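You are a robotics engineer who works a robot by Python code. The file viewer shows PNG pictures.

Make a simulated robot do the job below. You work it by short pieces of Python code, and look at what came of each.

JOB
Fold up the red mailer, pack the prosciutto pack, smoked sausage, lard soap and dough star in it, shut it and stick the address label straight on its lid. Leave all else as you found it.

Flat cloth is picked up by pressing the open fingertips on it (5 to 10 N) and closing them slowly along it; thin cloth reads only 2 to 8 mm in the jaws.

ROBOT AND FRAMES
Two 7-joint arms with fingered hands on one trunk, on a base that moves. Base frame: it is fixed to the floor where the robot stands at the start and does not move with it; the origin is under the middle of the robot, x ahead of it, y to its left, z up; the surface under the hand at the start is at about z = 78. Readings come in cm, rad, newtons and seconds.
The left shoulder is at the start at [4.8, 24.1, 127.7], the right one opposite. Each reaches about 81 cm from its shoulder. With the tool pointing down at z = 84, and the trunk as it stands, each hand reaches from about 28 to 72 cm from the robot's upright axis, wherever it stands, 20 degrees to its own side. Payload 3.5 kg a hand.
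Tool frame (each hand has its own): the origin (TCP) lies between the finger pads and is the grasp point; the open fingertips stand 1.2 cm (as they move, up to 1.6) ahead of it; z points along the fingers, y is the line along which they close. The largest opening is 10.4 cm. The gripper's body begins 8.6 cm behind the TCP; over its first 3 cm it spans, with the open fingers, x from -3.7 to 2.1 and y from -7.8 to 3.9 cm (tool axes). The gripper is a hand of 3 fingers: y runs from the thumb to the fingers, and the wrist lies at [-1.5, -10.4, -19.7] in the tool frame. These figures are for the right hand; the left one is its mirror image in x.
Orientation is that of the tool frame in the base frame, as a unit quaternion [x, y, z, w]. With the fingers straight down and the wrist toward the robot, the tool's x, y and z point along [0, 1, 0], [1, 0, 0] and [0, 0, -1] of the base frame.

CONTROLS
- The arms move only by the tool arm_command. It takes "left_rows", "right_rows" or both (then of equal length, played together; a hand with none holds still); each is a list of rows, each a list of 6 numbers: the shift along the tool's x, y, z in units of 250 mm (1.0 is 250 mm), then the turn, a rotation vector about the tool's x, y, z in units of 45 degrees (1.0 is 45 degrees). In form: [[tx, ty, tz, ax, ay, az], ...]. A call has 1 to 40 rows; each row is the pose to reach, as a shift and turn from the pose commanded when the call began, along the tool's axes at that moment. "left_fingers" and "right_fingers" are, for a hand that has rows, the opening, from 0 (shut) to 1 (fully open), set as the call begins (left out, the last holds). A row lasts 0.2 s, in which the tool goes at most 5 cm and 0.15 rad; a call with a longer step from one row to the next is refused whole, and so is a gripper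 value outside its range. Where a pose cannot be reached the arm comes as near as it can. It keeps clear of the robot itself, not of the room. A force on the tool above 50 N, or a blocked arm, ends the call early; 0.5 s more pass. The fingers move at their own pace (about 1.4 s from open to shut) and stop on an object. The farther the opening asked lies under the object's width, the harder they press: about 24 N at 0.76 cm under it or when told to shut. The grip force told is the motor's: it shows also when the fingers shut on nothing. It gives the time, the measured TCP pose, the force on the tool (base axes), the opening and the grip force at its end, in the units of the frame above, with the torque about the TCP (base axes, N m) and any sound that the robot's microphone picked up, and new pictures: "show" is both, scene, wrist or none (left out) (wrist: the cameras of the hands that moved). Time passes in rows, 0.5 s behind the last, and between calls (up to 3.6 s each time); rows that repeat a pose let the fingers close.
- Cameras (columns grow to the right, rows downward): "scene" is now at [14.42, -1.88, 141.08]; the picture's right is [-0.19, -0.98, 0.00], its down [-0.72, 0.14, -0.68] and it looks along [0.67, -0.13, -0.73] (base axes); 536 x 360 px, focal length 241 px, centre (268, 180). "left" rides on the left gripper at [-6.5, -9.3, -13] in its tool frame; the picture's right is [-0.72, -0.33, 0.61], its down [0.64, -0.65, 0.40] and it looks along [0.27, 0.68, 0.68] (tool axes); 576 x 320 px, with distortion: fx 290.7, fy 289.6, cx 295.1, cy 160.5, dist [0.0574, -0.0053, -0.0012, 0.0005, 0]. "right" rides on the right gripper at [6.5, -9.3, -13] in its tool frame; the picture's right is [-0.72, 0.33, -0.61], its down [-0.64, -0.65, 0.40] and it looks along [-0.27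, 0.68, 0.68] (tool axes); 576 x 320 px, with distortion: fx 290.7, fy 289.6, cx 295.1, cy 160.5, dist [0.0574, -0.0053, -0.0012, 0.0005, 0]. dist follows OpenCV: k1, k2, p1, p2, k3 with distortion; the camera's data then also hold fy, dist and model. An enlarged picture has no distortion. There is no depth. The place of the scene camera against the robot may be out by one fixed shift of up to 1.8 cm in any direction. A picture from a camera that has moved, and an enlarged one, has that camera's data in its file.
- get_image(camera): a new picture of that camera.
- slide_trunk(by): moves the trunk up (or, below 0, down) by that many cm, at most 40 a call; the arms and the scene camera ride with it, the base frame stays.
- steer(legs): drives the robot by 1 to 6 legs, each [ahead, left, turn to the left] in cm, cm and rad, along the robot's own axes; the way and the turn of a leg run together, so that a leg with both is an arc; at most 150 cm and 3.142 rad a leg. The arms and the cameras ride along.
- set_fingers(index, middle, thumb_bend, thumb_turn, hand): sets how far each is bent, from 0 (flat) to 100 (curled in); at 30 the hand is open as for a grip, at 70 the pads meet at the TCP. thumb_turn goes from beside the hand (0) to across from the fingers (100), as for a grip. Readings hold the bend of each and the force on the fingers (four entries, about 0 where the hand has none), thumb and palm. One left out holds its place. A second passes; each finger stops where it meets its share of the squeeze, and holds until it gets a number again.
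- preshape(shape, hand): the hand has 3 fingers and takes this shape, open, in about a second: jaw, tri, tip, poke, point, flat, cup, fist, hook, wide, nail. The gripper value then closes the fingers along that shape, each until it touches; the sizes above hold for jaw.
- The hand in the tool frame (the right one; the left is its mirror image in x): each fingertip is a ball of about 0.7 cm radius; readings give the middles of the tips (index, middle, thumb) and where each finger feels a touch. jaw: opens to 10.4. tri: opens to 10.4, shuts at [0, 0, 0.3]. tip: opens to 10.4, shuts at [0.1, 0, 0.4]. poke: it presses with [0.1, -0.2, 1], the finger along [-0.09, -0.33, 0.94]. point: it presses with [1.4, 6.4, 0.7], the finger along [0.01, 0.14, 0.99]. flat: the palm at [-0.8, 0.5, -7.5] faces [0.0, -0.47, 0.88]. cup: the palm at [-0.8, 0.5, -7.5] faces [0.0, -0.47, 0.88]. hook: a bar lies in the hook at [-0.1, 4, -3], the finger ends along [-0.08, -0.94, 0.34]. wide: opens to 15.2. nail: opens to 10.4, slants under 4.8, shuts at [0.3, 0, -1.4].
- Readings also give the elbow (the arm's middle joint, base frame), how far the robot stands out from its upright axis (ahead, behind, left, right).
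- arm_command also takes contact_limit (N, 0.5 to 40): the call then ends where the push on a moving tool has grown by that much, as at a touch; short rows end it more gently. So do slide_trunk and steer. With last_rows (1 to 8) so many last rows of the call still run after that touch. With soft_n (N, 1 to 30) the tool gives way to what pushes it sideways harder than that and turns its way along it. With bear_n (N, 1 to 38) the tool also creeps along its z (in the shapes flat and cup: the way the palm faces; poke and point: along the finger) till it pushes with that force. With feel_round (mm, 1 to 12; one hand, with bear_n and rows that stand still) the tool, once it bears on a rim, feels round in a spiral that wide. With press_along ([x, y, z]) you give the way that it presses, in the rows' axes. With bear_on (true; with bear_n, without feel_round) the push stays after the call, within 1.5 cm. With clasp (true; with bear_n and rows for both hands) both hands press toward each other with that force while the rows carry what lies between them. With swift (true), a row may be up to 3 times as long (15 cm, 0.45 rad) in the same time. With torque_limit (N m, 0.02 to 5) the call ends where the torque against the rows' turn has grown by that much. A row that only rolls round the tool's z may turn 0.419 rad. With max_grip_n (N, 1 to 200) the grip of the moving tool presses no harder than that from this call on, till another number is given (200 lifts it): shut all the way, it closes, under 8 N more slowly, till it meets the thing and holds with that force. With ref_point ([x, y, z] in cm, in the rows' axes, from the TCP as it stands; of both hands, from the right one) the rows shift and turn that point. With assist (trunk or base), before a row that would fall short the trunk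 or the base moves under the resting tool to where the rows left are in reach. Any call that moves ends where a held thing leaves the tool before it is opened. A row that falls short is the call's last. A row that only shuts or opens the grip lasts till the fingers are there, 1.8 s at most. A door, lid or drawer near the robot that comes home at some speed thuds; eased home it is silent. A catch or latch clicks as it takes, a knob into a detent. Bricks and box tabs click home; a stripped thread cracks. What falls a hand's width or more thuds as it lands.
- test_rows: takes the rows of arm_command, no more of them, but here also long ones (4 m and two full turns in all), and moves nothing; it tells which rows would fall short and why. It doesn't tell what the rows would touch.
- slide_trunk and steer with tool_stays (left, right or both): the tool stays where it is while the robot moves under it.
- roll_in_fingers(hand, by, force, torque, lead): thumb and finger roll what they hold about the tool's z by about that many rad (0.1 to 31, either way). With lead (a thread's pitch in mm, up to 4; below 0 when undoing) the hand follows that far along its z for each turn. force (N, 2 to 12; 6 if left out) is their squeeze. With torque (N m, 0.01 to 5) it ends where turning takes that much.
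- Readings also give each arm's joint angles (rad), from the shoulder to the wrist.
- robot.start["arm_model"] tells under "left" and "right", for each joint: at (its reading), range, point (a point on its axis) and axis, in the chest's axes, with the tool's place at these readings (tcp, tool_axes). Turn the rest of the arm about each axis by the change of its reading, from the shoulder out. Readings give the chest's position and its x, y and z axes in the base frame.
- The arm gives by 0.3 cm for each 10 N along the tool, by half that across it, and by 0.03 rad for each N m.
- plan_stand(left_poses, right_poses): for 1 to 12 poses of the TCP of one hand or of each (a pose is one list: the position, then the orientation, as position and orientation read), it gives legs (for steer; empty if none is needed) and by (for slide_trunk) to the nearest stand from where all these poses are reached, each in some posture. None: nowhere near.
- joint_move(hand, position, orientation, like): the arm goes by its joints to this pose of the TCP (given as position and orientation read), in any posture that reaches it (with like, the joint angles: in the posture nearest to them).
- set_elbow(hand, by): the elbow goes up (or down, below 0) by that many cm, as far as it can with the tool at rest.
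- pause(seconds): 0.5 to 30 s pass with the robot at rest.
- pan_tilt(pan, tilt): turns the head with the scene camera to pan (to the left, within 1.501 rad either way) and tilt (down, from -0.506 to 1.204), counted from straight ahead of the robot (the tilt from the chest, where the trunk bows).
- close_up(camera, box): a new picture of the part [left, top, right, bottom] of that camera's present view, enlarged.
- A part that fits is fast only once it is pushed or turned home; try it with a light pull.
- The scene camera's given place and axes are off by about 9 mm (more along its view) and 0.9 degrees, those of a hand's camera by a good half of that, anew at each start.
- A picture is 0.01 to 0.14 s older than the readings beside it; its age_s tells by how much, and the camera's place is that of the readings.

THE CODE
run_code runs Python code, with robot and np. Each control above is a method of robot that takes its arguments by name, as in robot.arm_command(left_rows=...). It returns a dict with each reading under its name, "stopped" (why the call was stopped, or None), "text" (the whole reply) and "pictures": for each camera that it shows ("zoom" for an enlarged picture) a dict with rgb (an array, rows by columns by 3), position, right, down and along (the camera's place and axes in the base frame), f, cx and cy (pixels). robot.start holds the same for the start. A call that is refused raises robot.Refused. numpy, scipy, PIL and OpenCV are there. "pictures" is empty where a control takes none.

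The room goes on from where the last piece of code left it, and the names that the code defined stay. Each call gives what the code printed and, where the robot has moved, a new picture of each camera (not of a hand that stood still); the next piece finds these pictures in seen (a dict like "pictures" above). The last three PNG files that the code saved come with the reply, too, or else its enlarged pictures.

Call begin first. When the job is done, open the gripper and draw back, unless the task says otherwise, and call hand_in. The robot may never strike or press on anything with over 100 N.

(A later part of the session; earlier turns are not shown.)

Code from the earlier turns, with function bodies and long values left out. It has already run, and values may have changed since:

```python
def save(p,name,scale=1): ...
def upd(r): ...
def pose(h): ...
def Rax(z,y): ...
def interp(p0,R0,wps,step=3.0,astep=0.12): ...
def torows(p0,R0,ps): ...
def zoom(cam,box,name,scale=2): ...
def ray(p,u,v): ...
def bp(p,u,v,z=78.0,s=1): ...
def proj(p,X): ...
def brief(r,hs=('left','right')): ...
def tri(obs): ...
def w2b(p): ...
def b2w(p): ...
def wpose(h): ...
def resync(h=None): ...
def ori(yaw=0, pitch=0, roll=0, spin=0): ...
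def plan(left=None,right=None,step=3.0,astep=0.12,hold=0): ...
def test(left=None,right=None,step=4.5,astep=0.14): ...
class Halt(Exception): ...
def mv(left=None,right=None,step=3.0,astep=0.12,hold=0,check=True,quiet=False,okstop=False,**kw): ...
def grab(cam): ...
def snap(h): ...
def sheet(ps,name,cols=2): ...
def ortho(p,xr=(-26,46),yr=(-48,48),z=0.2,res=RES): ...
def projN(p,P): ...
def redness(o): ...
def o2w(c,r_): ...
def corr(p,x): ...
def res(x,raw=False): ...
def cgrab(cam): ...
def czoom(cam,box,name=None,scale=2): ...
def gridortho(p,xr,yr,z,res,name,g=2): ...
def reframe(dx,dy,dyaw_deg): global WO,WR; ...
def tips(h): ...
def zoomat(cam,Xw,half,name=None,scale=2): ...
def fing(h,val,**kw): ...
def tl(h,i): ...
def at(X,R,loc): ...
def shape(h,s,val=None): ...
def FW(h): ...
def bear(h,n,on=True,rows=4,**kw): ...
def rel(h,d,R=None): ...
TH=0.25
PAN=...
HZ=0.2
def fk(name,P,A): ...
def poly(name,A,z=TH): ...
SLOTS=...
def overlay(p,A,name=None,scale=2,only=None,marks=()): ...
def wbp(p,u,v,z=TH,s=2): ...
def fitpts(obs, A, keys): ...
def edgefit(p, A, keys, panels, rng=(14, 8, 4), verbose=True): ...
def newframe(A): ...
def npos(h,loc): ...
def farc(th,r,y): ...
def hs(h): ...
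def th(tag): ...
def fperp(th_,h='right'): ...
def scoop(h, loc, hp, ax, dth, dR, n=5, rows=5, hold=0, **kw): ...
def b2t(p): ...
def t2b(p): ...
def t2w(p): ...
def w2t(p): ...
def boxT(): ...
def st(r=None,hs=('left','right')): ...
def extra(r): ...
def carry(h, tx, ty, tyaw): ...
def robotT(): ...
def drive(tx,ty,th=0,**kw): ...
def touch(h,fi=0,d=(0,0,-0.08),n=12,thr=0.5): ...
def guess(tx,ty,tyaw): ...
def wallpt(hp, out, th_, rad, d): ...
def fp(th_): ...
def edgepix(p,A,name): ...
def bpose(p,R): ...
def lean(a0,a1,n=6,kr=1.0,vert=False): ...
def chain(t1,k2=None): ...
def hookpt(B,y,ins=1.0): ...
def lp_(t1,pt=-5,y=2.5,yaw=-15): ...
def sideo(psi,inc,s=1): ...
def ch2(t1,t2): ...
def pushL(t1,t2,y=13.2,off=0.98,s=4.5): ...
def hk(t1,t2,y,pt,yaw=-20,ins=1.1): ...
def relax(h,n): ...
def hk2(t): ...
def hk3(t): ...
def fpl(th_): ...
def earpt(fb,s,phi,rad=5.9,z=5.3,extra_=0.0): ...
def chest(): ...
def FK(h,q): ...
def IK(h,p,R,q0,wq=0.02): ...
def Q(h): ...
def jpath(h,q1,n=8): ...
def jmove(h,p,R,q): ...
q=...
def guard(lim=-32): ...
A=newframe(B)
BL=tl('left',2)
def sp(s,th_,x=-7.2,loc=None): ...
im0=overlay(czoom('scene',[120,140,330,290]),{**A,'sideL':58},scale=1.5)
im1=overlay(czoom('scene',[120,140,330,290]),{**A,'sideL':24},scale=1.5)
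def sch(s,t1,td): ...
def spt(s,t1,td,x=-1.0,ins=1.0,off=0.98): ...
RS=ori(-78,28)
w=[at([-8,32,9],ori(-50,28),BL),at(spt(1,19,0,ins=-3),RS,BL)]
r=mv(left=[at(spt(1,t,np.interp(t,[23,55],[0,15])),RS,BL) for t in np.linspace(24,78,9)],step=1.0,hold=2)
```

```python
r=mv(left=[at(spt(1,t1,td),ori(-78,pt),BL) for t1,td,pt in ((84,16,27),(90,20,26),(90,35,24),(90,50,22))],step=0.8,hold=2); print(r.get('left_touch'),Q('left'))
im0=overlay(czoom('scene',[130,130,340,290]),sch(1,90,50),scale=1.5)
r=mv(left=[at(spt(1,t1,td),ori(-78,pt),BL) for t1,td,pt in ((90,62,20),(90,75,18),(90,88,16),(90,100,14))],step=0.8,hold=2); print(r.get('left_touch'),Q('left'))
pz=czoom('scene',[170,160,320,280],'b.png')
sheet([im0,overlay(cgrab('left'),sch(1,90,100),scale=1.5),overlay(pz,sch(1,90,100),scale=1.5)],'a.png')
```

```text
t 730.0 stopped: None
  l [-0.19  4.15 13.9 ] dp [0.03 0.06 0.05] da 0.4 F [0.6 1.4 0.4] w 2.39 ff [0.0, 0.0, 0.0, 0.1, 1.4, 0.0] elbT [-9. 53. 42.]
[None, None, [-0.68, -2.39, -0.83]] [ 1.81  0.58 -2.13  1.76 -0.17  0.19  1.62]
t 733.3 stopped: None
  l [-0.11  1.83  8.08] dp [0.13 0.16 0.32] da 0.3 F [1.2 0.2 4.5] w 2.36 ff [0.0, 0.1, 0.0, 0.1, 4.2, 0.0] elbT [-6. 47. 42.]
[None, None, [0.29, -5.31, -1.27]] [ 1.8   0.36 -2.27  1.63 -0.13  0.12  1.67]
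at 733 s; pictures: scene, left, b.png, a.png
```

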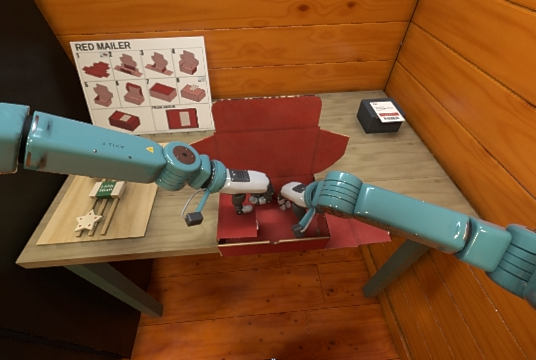

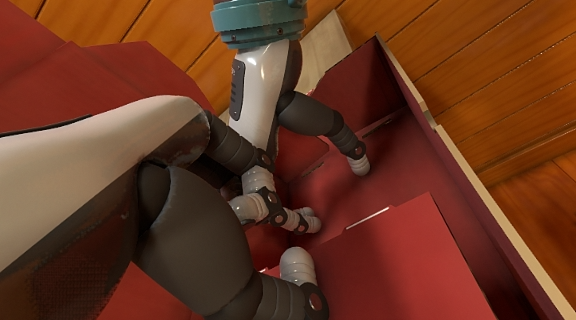

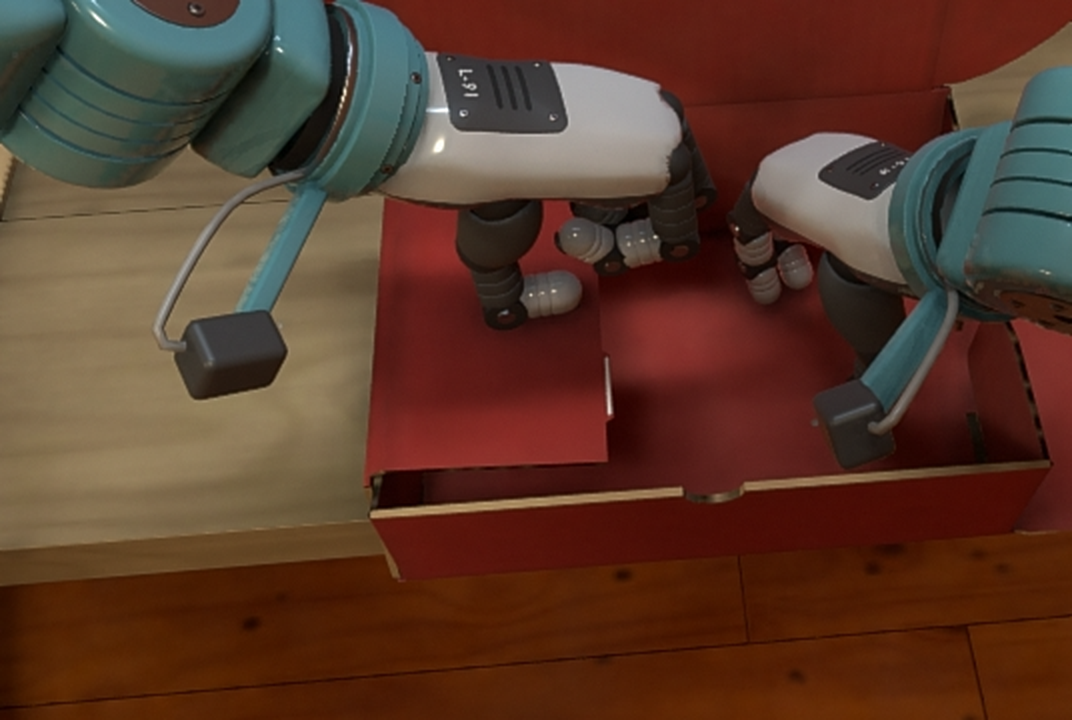

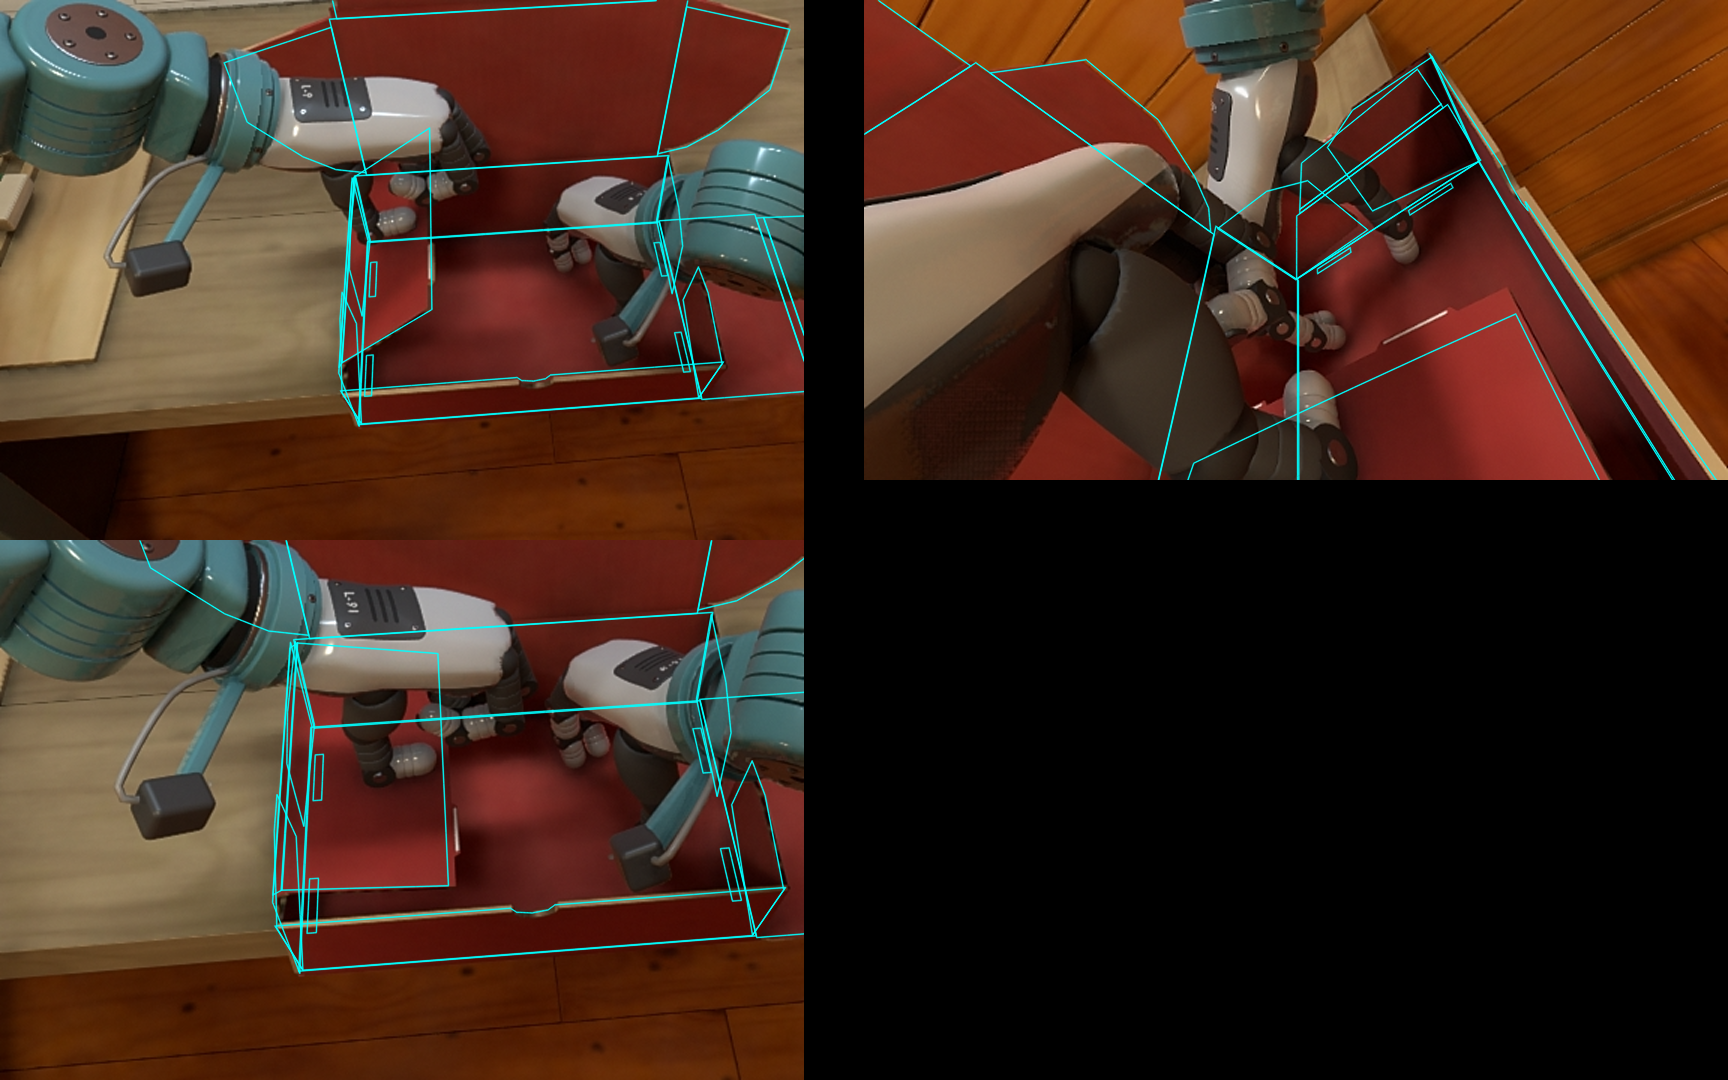

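```python
r=mv(left=[at(spt(1,t1,td,ins=1.2),ori(-78,pt),BL) for t1,td,pt in ((89,80,14),(83,63,16),(73,48,20),(64,38,22),(56,30,24),(48,26,26))],step=1.0,hold=2); print(r.get('left_touch'),Q('left'))
pl_=cgrab('left'); pz=czoom('scene',[130,130,340,290])
sheet([overlay(pl_,sch(1,56,30),scale=1.5),overlay(pz,sch(1,56,30),scale=1.5)],'a.png')
```

```text
t 738.4 stopped: None
  l [-0.18 17.75 12.99] dp [ 0.03  0.1  -0.01] da 0.3 F [-0.1  0.1  0. ] w 2.33 ff [0.0, 0.0, 0.1, 0.0, 0.0, 0.1] elbT [-15.  61.  40.]
None [ 1.74  0.95 -2.1   1.71 -0.14  0.52  1.36]
at 738 s; pictures: scene, left, a.png
```

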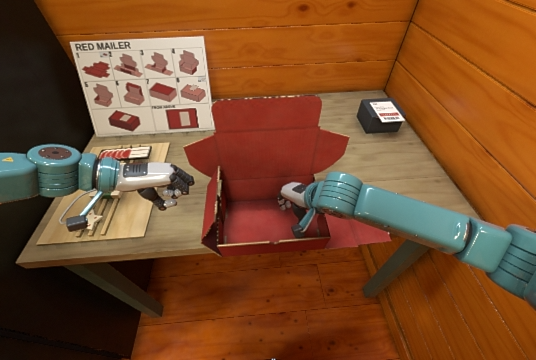

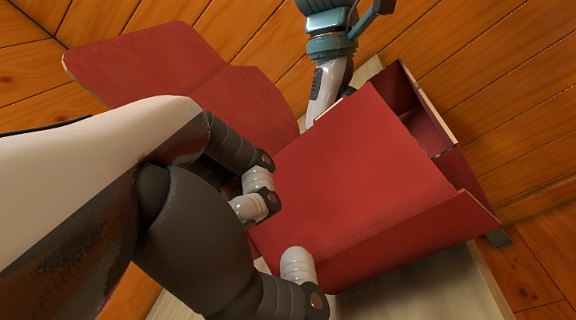

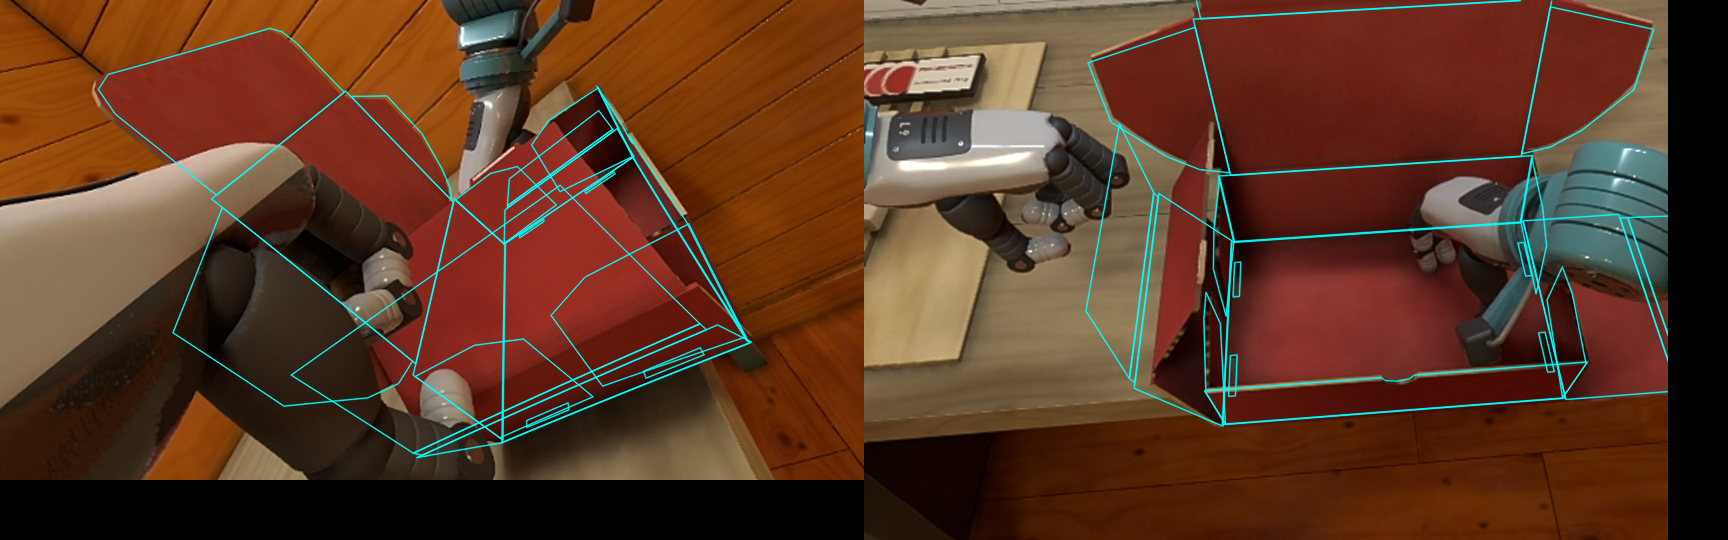

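```python
for k,v in PAN.items(): print(k,v)
print(SLOTS,TH,HZ)
A['sideL']=65;A['spineL']=26;A['inL']=26
p=cgrab('scene'); overlay(p,A,'a.png',2)
pr_=cgrab('right'); overlay(pr_,A,'b.png',2)
pl_=cgrab('left'); overlay(pl_,A,'c.png',2)
st(); hs('left'); hs('right')
```

```text
base (None, None, None, [(-7.9, -12.25), (7.9, -12.25), (7.9, 12.25), (-7.9, 12.25)])
front ('base', (-7.9, 0), (0, 1), [(-7.9, -12.05), (-7.9, 12.05), (-16, 12.05), (-16, 1.05), (-15.3, 0.75), (-15, 0), (-15.3, -0.75), (-16, -1.05), (-16, -12.05)])
back ('base', (7.9, 0), (0, -1), [(7.9, -12.05), (7.9, 12.05), (16, 12.05), (16, -12.05)])
lid ('back', (16, 0), (0, -1), [(16, -11.15), (16, 11.15), (31.25, 11.15), (31.25, -11.15)])
tuck ('lid', (31.25, 0), (0, -1), [(31.25, -10.7), (31.25, 10.7), (36.8, 10.7), (38.1, 10.1), (38.65, 8.8), (38.65, -8.8), (38.1, -10.1), (36.8, -10.7)])
earFL ('front', (0, 12.05), (1, 0), [(-8.15, 12.05), (-8.2, 19.5), (-14.2, 19.5), (-15.5, 17), (-15.8, 12.05)])
earBL ('back', (0, 12.05), (1, 0), [(8.15, 12.05), (8.2, 19.5), (14.2, 19.5), (15.5, 17), (15.8, 12.05)])
sideL ('base', (0, 12.25), (1, 0), [(-8, 12.25), (8, 12.25), (8, 20.45), (-8, 20.45)])
spineL ('sideL', (0, 20.45), (1, 0), [(-7.6, 20.45), (7.6, 20.45), (7.6, 21.1), (-7.6, 21.1)])
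inL ('spineL', (0, 21.1), (1, 0), [(-7.6, 21.1), (7.6, 21.1), (7.3, 29.05), (-7.3, 29.05)])
dustL ('lid', (0, 11.15), (1, 0), [(16.3, 11.15), (16.9, 13.3), (18.6, 15.4), (22.6, 18.4), (28.2, 18.4), (30.6, 11.15)])
earFR ('front', (0, -12.05), (-1, 0), [(-8.15, -12.05), (-8.2, -19.5), (-14.2, -19.5), (-15.5, -17), (-15.8, -12.05)])
earBR ('back', (0, -12.05), (-1, 0), [(8.15, -12.05), (8.2, -19.5), (14.2, -19.5), (15.5, -17), (15.8, -12.05)])
sideR ('base', (0, -12.25), (-1, 0), [(-8, -12.25), (8, -12.25), (8, -20.45), (-8, -20.45)])
spineR ('sideR', (0, -20.45), (-1, 0), [(-7.6, -20.45), (7.6, -20.45), (7.6, -21.1), (-7.6, -21.1)])
inR ('spineR', (0, -21.1), (-1, 0), [(-7.6, -21.1), (7.6, -21.1), (7.3, -29.05), (-7.3, -29.05)])
dustR ('lid', (0, -11.15), (-1, 0), [(16.3, -11.15), (16.9, -13.3), (18.6, -15.4), (22.6, -18.4), (28.2, -18.4), (30.6, -11.15)])
[[(2.55, 11.4, 0.25), (5.8, 11.4, 0.25), (5.8, 11.9, 0.25), (2.55, 11.9, 0.25)], [(-5.8, 11.4, 0.25), (-2.55, 11.4, 0.25), (-2.55, 11.9, 0.25), (-5.8, 11.9, 0.25)], [(2.55, -11.4, 0.25), (5.8, -11.4, 0.25), (5.8, -11.9, 0.25), (2.55, -11.9, 0.25)], [(-5.8, -11.4, 0.25), (-2.55, -11.4, 0.25), (-2.55, -11.9, 0.25), (-5.8, -11.9, 0.25)]] 0.25 0.2
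t 738.4 stopped: None
  l [-0.18 17.75 12.99] dp [ 0.03  0.1  -0.01] da 0.3 F [-0.1  0.1  0. ] w 2.33 ff [0.0, 0.0, 0.1, 0.0, 0.0, 0.1] elbT [-15.  61.  40.]
  r [ 0.92 -5.91  1.45] dp [ 0.09 -0.04  0.59] da 0.2 F [-1.9 -0.7 23.6] w 5.2 ff [0.0, 7.4, 0.0, 0.0, 16.0, 0.0] elbT [-17. -25.  22.]
fingers [95.0, 93.0, 42.0, 100.0] [[-0.44, -1.17, -4.96], [0.89, -0.37, -4.67], [-0.07, -2.81, -1.49]] 2.33 [0.0, 0.0, 0.1, 0.0, 0.0, 0.1]
jaw [50.0, 50.0, 50.0, 100.0] [[0.63, 3.23, 0.41], [-1.07, 3.32, 0.43], [-0.02, -3.41, 0.34]] 5.2 [0.0, 7.4, 0.0, 0.0, 16.0, 0.0]
at 738 s; pictures: a.png, b.png, c.png
```

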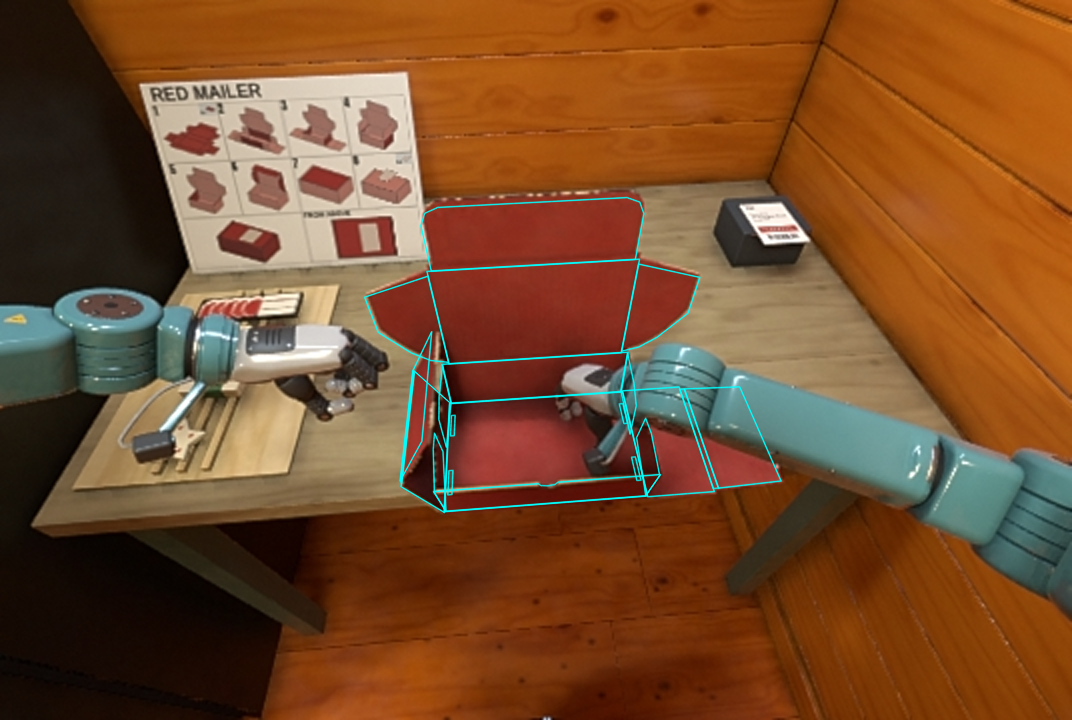

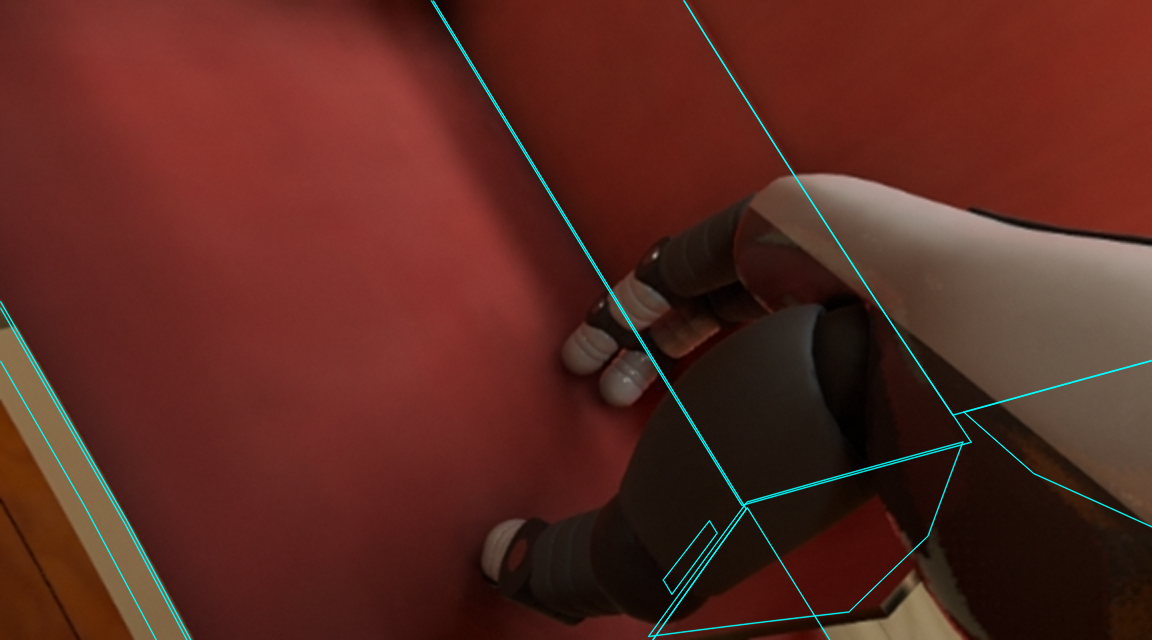

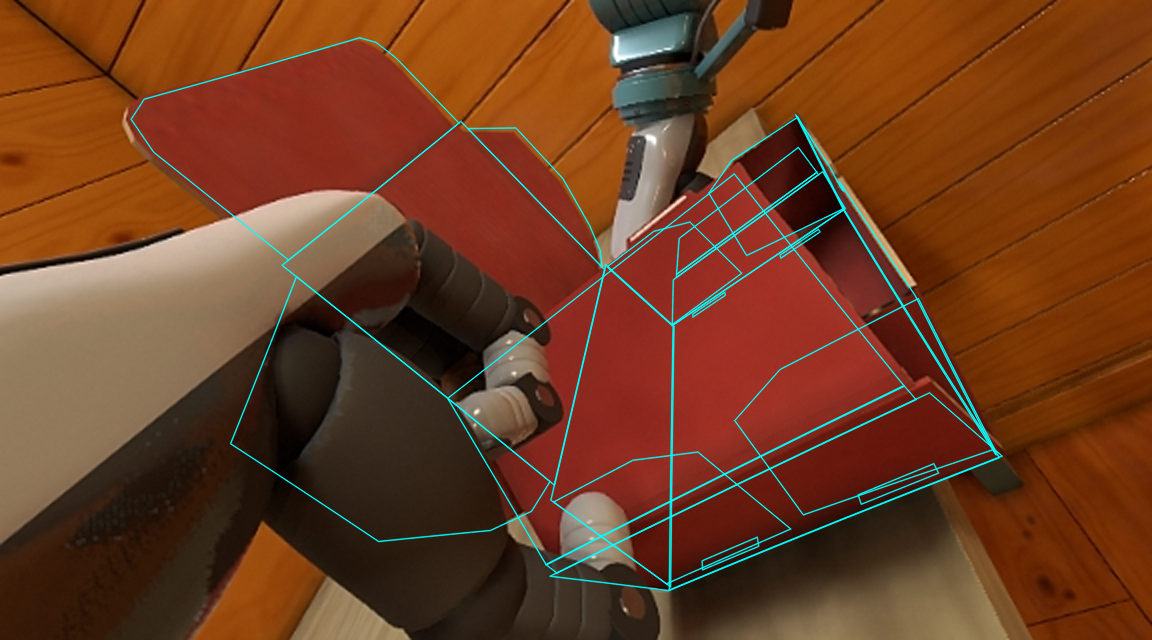

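```python
mv(left=[((-1,25,17),ori(-82,28))])
upd(robot.preshape(shape='wide',hand='left'))
r=upd(robot.preshape(shape='jaw',hand='left')); r=fing('left',0.6,max_grip_n=30); upd(robot.pause(seconds=1)); hs('left')
FL=(tl('left',0)+tl('left',1))/2; TLc=tl('left',2); print(FL,TLc)
def p2(s,t1,td,pit,FL,ins=2.6,off=0.98,x=-0.5,yaw=85): 
    return at(spt(s,t1,td,x,ins,off),ori(-s*yaw,pit),FL)
path=[p2(1,65,52,28,FL,off=2.5),p2(1,65,52,28,FL),p2(1,78,54,28,FL),p2(1,90,56,28,FL),p2(1,90,70,28,FL),p2(1,90,85,28,FL)]
for P,R in path: print((P+R.apply(FL)).round(1),(P+R.apply(TLc)).round(1))
print(test(left=path+[((-0.5,9.6,4.6),ori(-85,0)),((-0.5,12,4.6),ori(-85,0))]))
```

```text
t 739.5 stopped: None
  l [-0.92 25.19 17.03] dp [0.08 0.19 0.03] da 0.3 F [-0.1  0.3 -1. ] w 2.33 ff [0.1, 0.0, 0.0, 0.0, 0.1, 0.0] elbT [-19.  64.  41.]
jaw [46.0, 46.0, 46.0, 99.0] [[-0.6, 3.82, 0.38], [1.1, 3.92, 0.29], [0.04, -3.87, 0.27]] 6.24 [0.0, 0.1, 0.1, 0.0, 0.0, 0.0]
[0.25 3.87 0.33] [ 0.04 -3.87  0.27]
[-0.5 15.5 14.2] [-1.3 22.3 10.6]
[-0.5 14.1 13.5] [-1.3 20.9  9.9]
[-0.5 10.9 13.4] [-1.3 17.7  9.9]
[-0.5  8.  12.7] [-1.3 14.8  9.2]
[-0.5  7.2 11.6] [-1.3 14.   8.1]
[-0.5  6.6 10.3] [-1.3 13.4  6.7]
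every row is in reach
at 744 s; pictures: scene, left
```

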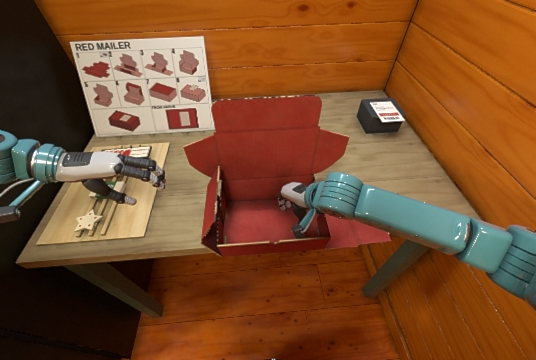

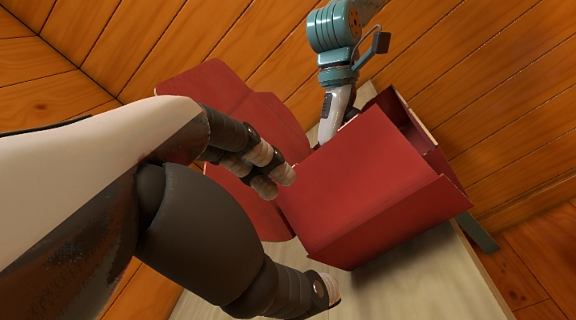

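```python
mv(left=path[:1]); 
for w in path[1:]:
    r=mv(left=[w],step=1.0,check=False,quiet=True); print(FW('left').round(1),r['left_finger forces'],FW('right').round(1))
st()
p=zoomat('scene',(0,9,6),80); i1=overlay(p,sch(1,90,85),None,1,only=['base','front','back','sideL','spineL','inL']); sheet([p,i1],'a.png',1)
```

```text
t 745.3 stopped: None
  l [-0.82 19.08 12.73] dp [0.24 0.09 0.09] da 0.1 F [-0.6 -0.6  0.1] w 6.24 ff [0.0, 0.0, 0.0, 0.0, 0.0, 0.1] elbT [-15.  61.  39.]
[-0.6  0.2 -0.7] [0.0, 0.0, 0.0, 0.0, 0.1, 0.0] [-1.8 -1.6 23.6]
[-0.5  0.3 -0.9] [0.3, 0.1, 0.0, 0.0, 0.1, 0.1] [-0.  -2.5 23.4]
[-0.2  0.6  0.2] [0.5, 0.1, 0.1, 0.0, 0.1, 0.0] [-2.3 -0.4 24.2]
[-0.4 -0.3  0.9] [0.4, 0.4, 0.0, 0.1, 0.0, 0.0] [-0.8 -1.6 24. ]
[-1.1  0.5  1.1] [0.0, 1.1, 0.0, 0.0, 0.0, 0.0] [-0.9 -0.9 22.8]
t 750.4 stopped: None
  l [-1.02 10.2   8.98] dp [0.04 0.1  0.23] da 0.2 F [-1.1  0.5  1.1] w 6.23 ff [0.0, 1.1, 0.0, 0.0, 0.0, 0.0] elbT [-12.  57.  36.]
  r [ 0.97 -5.9   1.46] dp [ 0.15 -0.03  0.6 ] da 0.5 F [-0.9 -0.9 22.8] w 5.24 ff [0.0, 7.4, 0.1, 0.0, 15.7, 0.0] elbT [-17. -25.  22.]
at 750 s; pictures: scene, left, a.png
```

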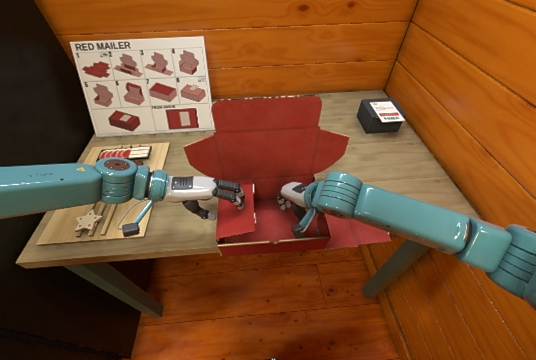

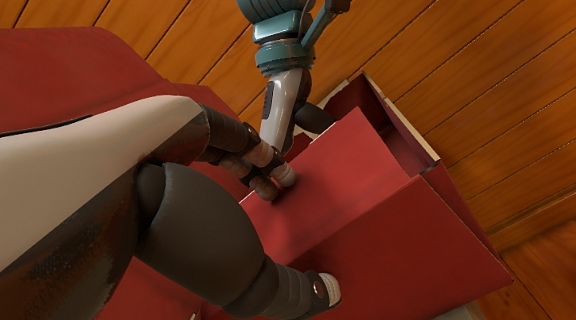

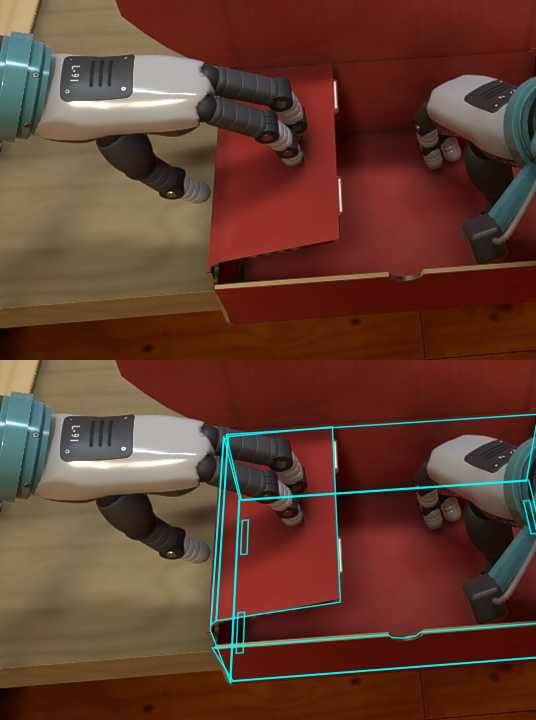

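```python
def thp(s,z,pit,y=13.2,x=-0.9,yaw=87,h=None):
    h=h or ('left' if s>0 else 'right'); return at((x,s*y,z),ori(-s*yaw,pit),tl(h,2))
for z,pit in [(6.3,18),(5.8,8),(5.0,0)]:
    r=mv(left=[thp(1,z,pit)],step=0.8,astep=0.07,quiet=True); print(FW('left').round(1),r['left_finger forces'],tips('left').round(1).tolist())
def squeeze(h,s,val,z,n=16,y=13.2,yaw=87,x=-0.9):
    half=val*10.4/2+0.75
    r=mv(**{h:[at((x,s*y,z),ori(-s*yaw,0),(0,-half,0.3))]},step=0.35,hold=3,check=False,quiet=True,**{h+'_fingers':val},max_grip_n=n)
    print(val,'w',r[h+'_width'],FW(h).round(1),r[h+'_finger forces'],tips(h).round(1).tolist(),[l for l in r['text'].split('\n') if 'sound' in l or 'click' in l]); return r
squeeze('left',1,0.48,4.6,30)
squeeze('left',1,0.36,4.2,30)
p=zoomat('scene',(0,9,6),80); save(p,'a.png',2)
```

```text
[0.5 0.7 1.2] [0.0, 1.6, 0.0, 0.1, 0.0, 0.0] [[-1.0, 5.9, 8.8], [0.8, 6.0, 8.8], [-0.7, 13.3, 6.5]]
[-0.5 -1.1  2.5] [0.0, 2.4, 0.0, 0.0, 0.1, 0.0] [[-1.2, 5.6, 6.8], [0.7, 5.7, 6.9], [-0.8, 13.3, 5.8]]
[ 0.3 -2.6  1.2] [0.1, 1.7, 0.0, 0.0, 0.0, 0.0] [[-1.1, 5.4, 5.0], [0.7, 5.5, 5.0], [-0.8, 13.1, 5.1]]
0.48 w 4.5 [-0.1  0.4  0.1] [1.4, 0.9, 0.1, 0.1, 2.7, 0.0] [[-1.1, 7.2, 4.7], [0.7, 7.0, 4.8], [-0.7, 12.8, 4.8]] []
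0.36 w 3.54 [-0.2 -1.2  1.2] [0.7, 0.7, 0.1, 0.0, 0.1, 0.0] [[-1.0, 8.3, 4.3], [0.7, 8.3, 4.4], [-0.7, 13.0, 4.4]] []
at 757 s; pictures: scene, left, a.png
```

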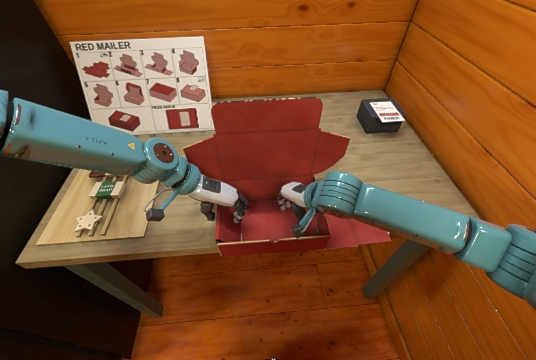

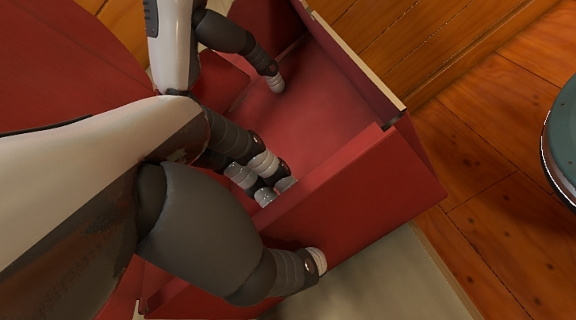

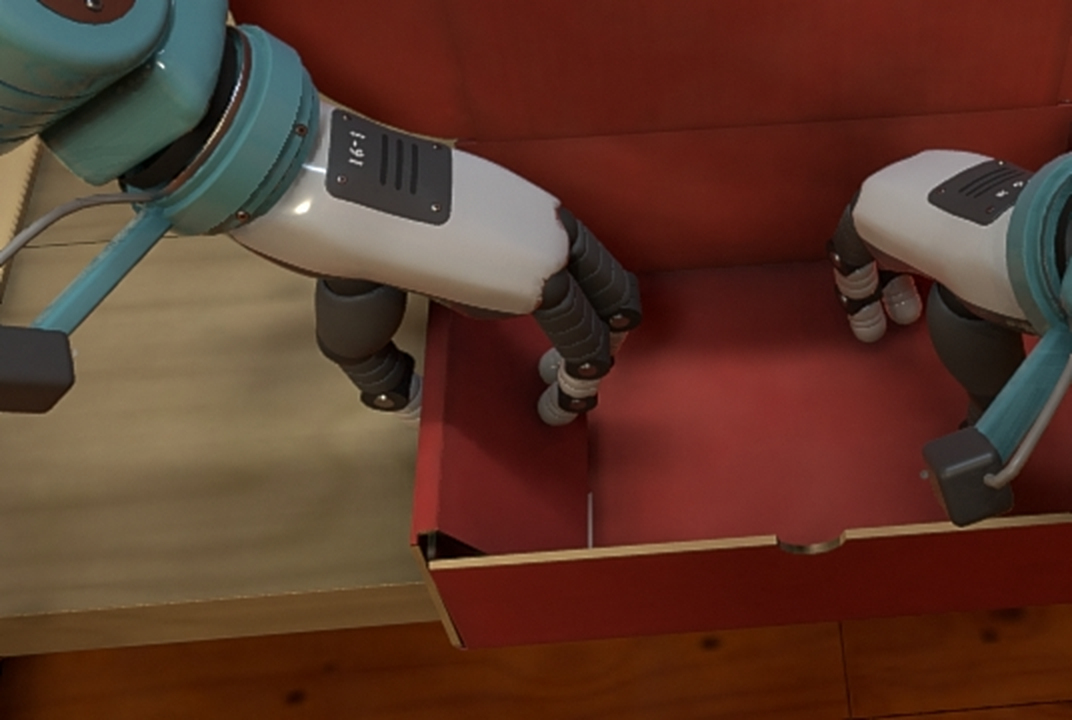

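```python
for val,z in [(0.26,3.6),(0.18,3.1),(0.11,3.0)]:
    r=squeeze('left',1,val,z,30); st(r,())
print(r['text'])
p=zoomat('scene',(0,9,4),70); save(p,'a.png',2)
```

```text
0.26 w 2.23 [-0.4  1.6  3.2] [1.7, 0.2, 0.1, 0.0, 3.6, 0.0] [[-1.1, 9.5, 3.7], [0.6, 9.5, 3.7], [-0.7, 12.8, 3.8]] []
t 758.8 stopped: None
0.18 w 2.23 [ 0.4 -1.5  7.3] [6.4, 1.9, 0.1, 0.0, 6.2, 0.0] [[-1.2, 9.9, 3.5], [0.4, 9.8, 3.7], [-0.8, 12.8, 3.6]] []
t 760.4 stopped: None
0.11 w 1.41 [-0.2 -0.9  5.9] [7.4, 3.1, 0.0, 0.0, 9.8, 0.0] [[-1.2, 10.8, 3.4], [0.5, 10.8, 3.4], [-0.7, 12.7, 3.6]] []
t 762.0 stopped: None
t: 762.0
left_position: [52.79, -4.31, 81.69]
left_orientation: [0.998, -0.064, 0.001, 0.003]
left_force: [-0.4, -0.8, 5.9]
left_mean force: [-0.12, -0.51, 5.43]
left_wrist_torque: [-0.02, -0.02, 0.03]
left_width: 1.41
left_gripper_force: 11.6
left_shape: jaw
left_bend: [69.0, 67.0, 66.0, 100.0]
left_finger forces: [7.4, 3.1, 0.0, 0.0, 9.8, 0.0]
left_fingertips: [[-0.61, 1.11, 0.3], [1.09, 1.21, 0.27], [0.01, -0.82, 0.04]]
left_touch: [[-0.43, 0.58, 0.26], [1.04, 0.79, 0.17], [-0.04, -0.34, 0.04]]
left_joint angles: [1.874, 0.38, -2.47, 1.557, -0.241, 0.353, 1.641]
left_elbow: [45.55, 22.58, 121.25]
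right_position: [51.17, -22.15, 79.48]
right_orientation: [0.61, 0.793, 0.002, -0.001]
right_force: [-0.6, -1.0, 23.4]
right_mean force: [-0.61, -0.78, 23.33]
right_still pressing with: 24
right_wrist_torque: [-0.13, 0.52, 0.04]
right_width: 5.15
right_gripper_force: 0.1
right_shape: jaw
right_bend: [50.0, 50.0, 51.0, 100.0]
right_finger forces: [0.0, 5.1, 0.1, 0.0, 18.6, 0.1]
right_fingertips: [[0.55, 3.31, 0.42], [-1.13, 3.39, 0.4], [-0.02, -3.41, 0.34]]
right_touch: [-, [-0.88, 3.11, 1.28], [0.39, -3.73, 1.2]]
right_joint angles: [0.857, 0.606, -1.162, 1.859, 0.464, -1.114, 0.749]
right_elbow: [22.82, -47.16, 99.49]
left joints allow a turn about the tool's z of: [5.76, -0.349]
trunk travel left (down, up): [-28.5, 46.9]
robot x, y, heading: [4.7, -4.24, -0.173]
stands out: [55.7, 24.0, 41.1, 46.1]
chest position: [9.57, -5.1, 118.97]
chest axes: [[0.9759, -0.1687, -0.1387], [0.1703, 0.9854, -0.0002], [0.1367, -0.0235, 0.9903]]
head pan, tilt: [-0.08, 0.85]
stops so far: 1
at 762 s; pictures: scene, left, a.png
```

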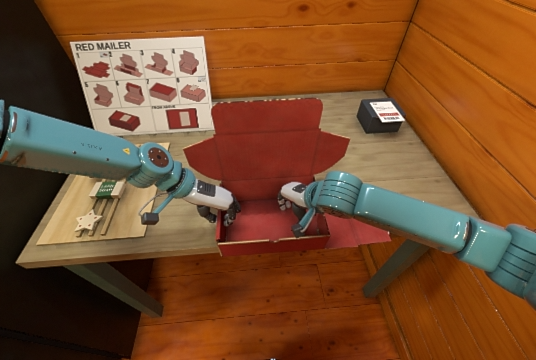

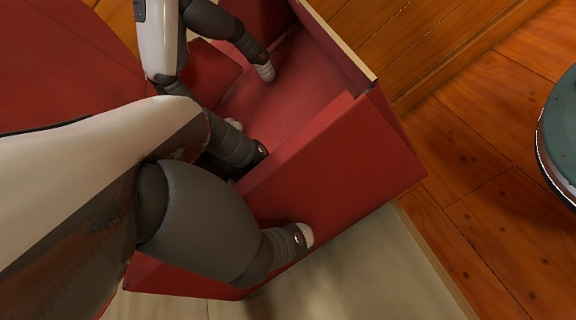

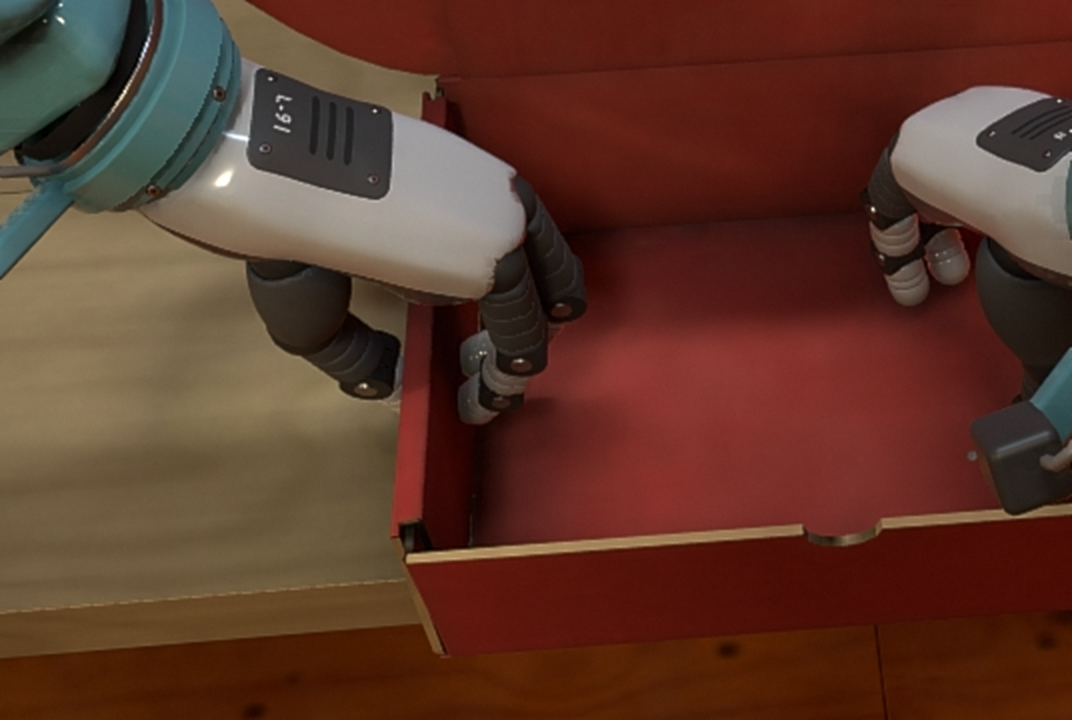

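```python
r=mv(left=[(None,None)],hold=5,check=False,left_fingers=0.0,max_grip_n=22)
print(tips('left').round(2)); print([l for l in r['text'].split('\n') if 'sound' in l or 'click' in l], r.keys())
p=zoomat('scene',(0,9,4),70); save(p,'a.png',2)
```

```text
t 763.3 stopped: None
  l [-0.7  11.94  3.65] dp [0.13 0.06 0.35] da 0.4 F [ 0.2 -0.6  5.3] w 1.42 ff [11.5, 4.9, 0.0, 0.1, 15.9, 0.0] elbT [-7. 48. 43.]
[[-1.12 10.87  3.45]
 [ 0.34 10.78  3.44]
 [-0.73 12.76  3.61]]
[] dict_keys(['stopped', 'text', 't', 'left_position', 'left_orientation', 'left_force', 'left_mean force', 'left_wrist_torque', 'left_width', 'left_gripper_force', 'left_shape', 'left_bend', 'left_finger forces', 'left_fingertips', 'left_touch', 'left_joint angles', 'left_elbow', 'right_position', 'right_orientation', 'right_force', 'right_mean force', 'right_still pressing with', 'right_wrist_torque', 'right_width', 'right_gripper_force', 'right_shape', 'right_bend', 'right_finger forces', 'right_fingertips', 'right_touch', 'right_joint angles', 'right_elbow', "left joints allow a turn about the tool's z of", 'trunk travel left (down, up)', 'robot x, y, heading', 'stands out', 'chest position', 'chest axes', 'head pan, tilt', 'stops so far', 'pictures'])
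at 763 s; pictures: scene, a.png
```

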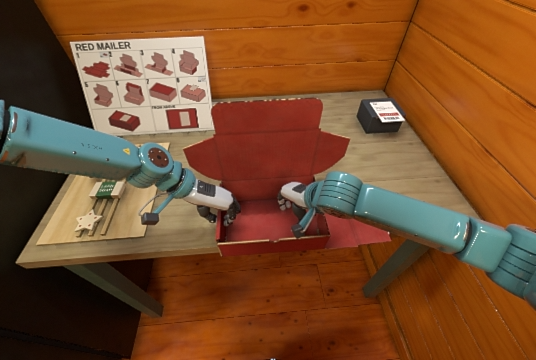

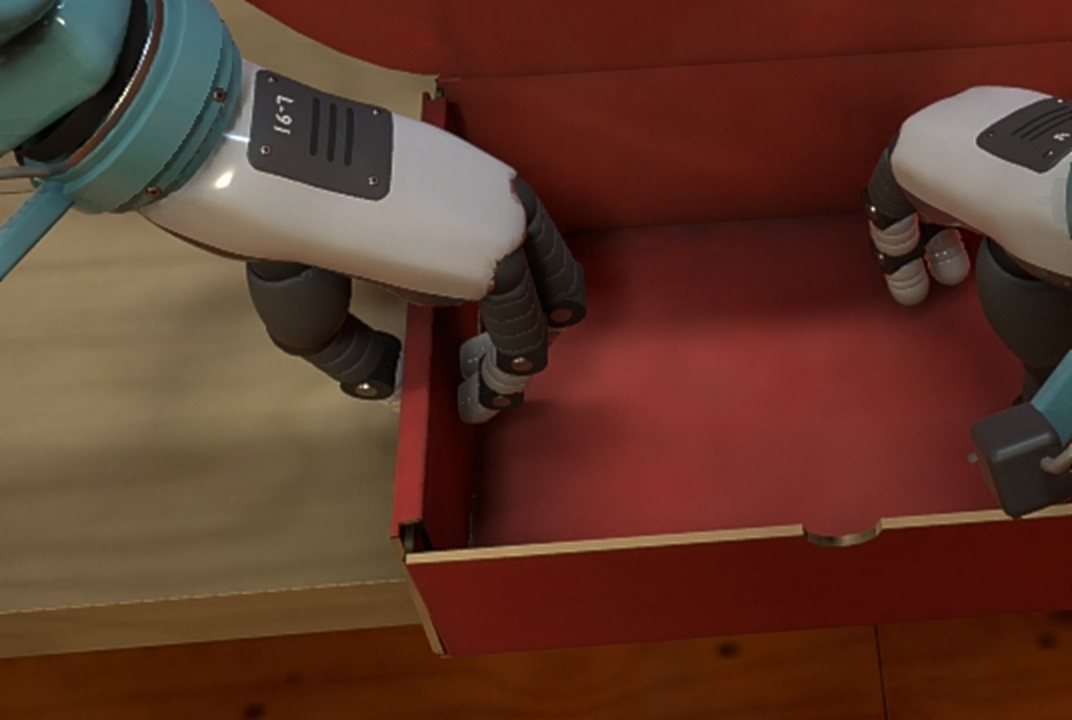

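```python
p=zoomat('scene',(-3,11.3,0.5),30); i1=overlay(p,{**sch(1,90,180),'front':88},None,1,only=['base','front','back','sideL','spineL','inL']); sheet([p,i1],'a.png',1)
p2_=zoomat('left',(-7,11.5,6),120); save(p2_,'b.png',2)
```

```text
at 763 s; pictures: a.png, b.png
```

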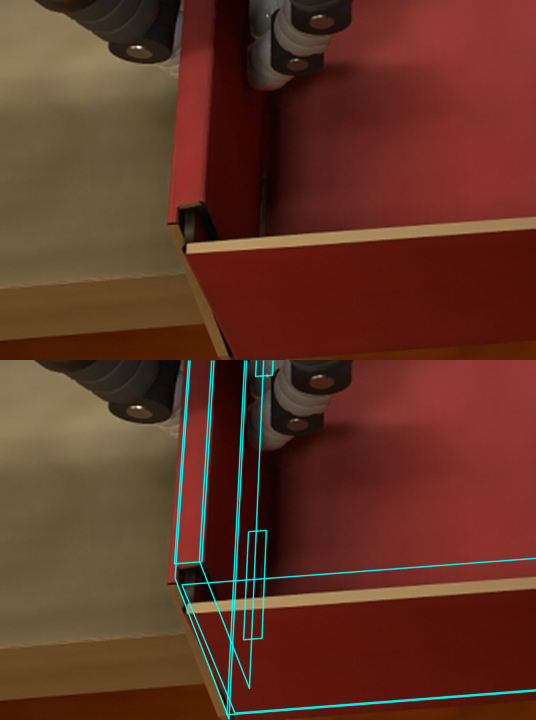

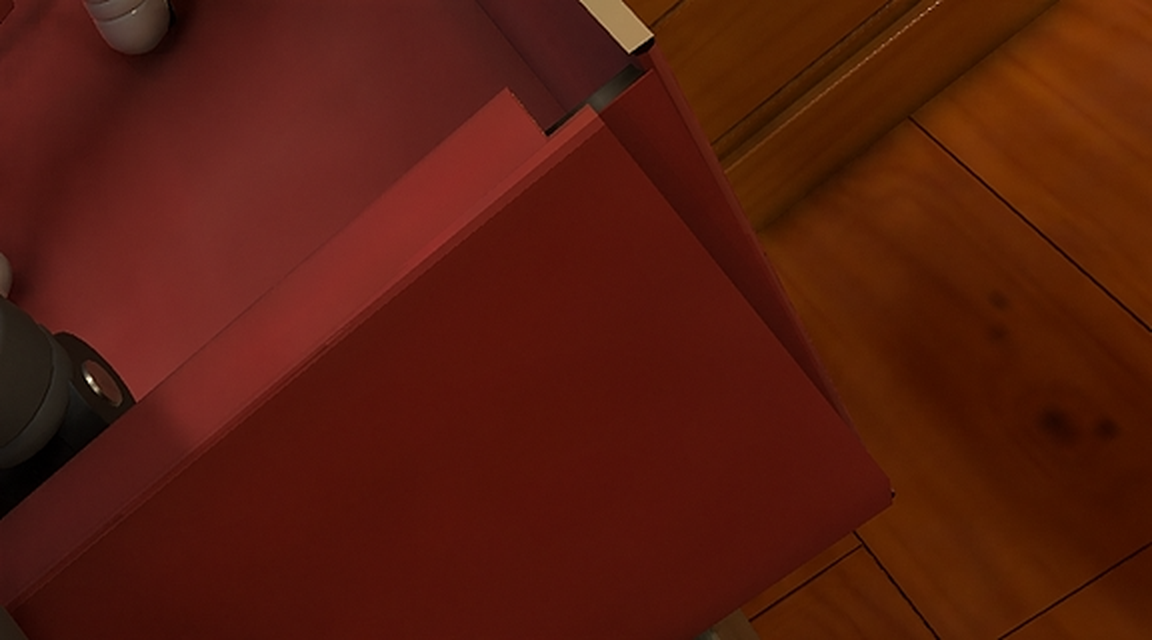

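```python
resync('left')
r=squeeze('left',1,0.25,3.5,22,y=13.1); st(r)
r=upd(robot.pause(seconds=1)); st(r); print(tips('left').round(2))
p=zoomat('scene',(-3,11.3,0.5),30); save(p,'a.png',2)
```

```text
0.25 w 2.38 [0.8 4.4 2.4] [0.0, 0.0, 0.0, 0.0, 4.1, 0.0] [[-1.1, 9.7, 3.0], [0.4, 9.7, 3.2], [-0.7, 12.8, 3.3]] []
t 765.0 stopped: None
  l [-0.71 11.22  3.4 ] dp [ 0.08  0.17 -0.4 ] da 0.2 F [0.8 4.4 2.4] w 2.38 ff [0.0, 0.0, 0.0, 0.0, 4.1, 0.0] elbT [-6. 47. 43.]
  r [ 0.97 -5.91  1.45] dp [ 0.14 -0.04  0.59] da 0.3 F [-0.9 -1.9 23.7] w 5.19 ff [1.1, 5.5, 0.0, 0.0, 16.3, 0.0] elbT [-17. -25.  21.]
t 766.0 stopped: None
  l [-0.72 11.25  3.38] dp [ 0.07  0.2  -0.42] da 0.2 F [1.  5.8 1.3] w 2.42 ff [0.1, 0.0, 0.1, 0.0, 5.7, 0.2] elbT [-6. 47. 43.]
  r [ 0.96 -5.9   1.47] dp [ 0.14 -0.03  0.61] da 0.5 F [-1.6 -2.6 23.4] w 5.14 ff [7.4, 2.3, 0.0, 0.1, 13.6, 0.0] elbT [-17. -25.  22.]
[[-1.11  9.73  3.  ]
 [ 0.35  9.68  3.19]
 [-0.65 12.72  3.29]]
at 766 s; pictures: scene, left, a.png
```

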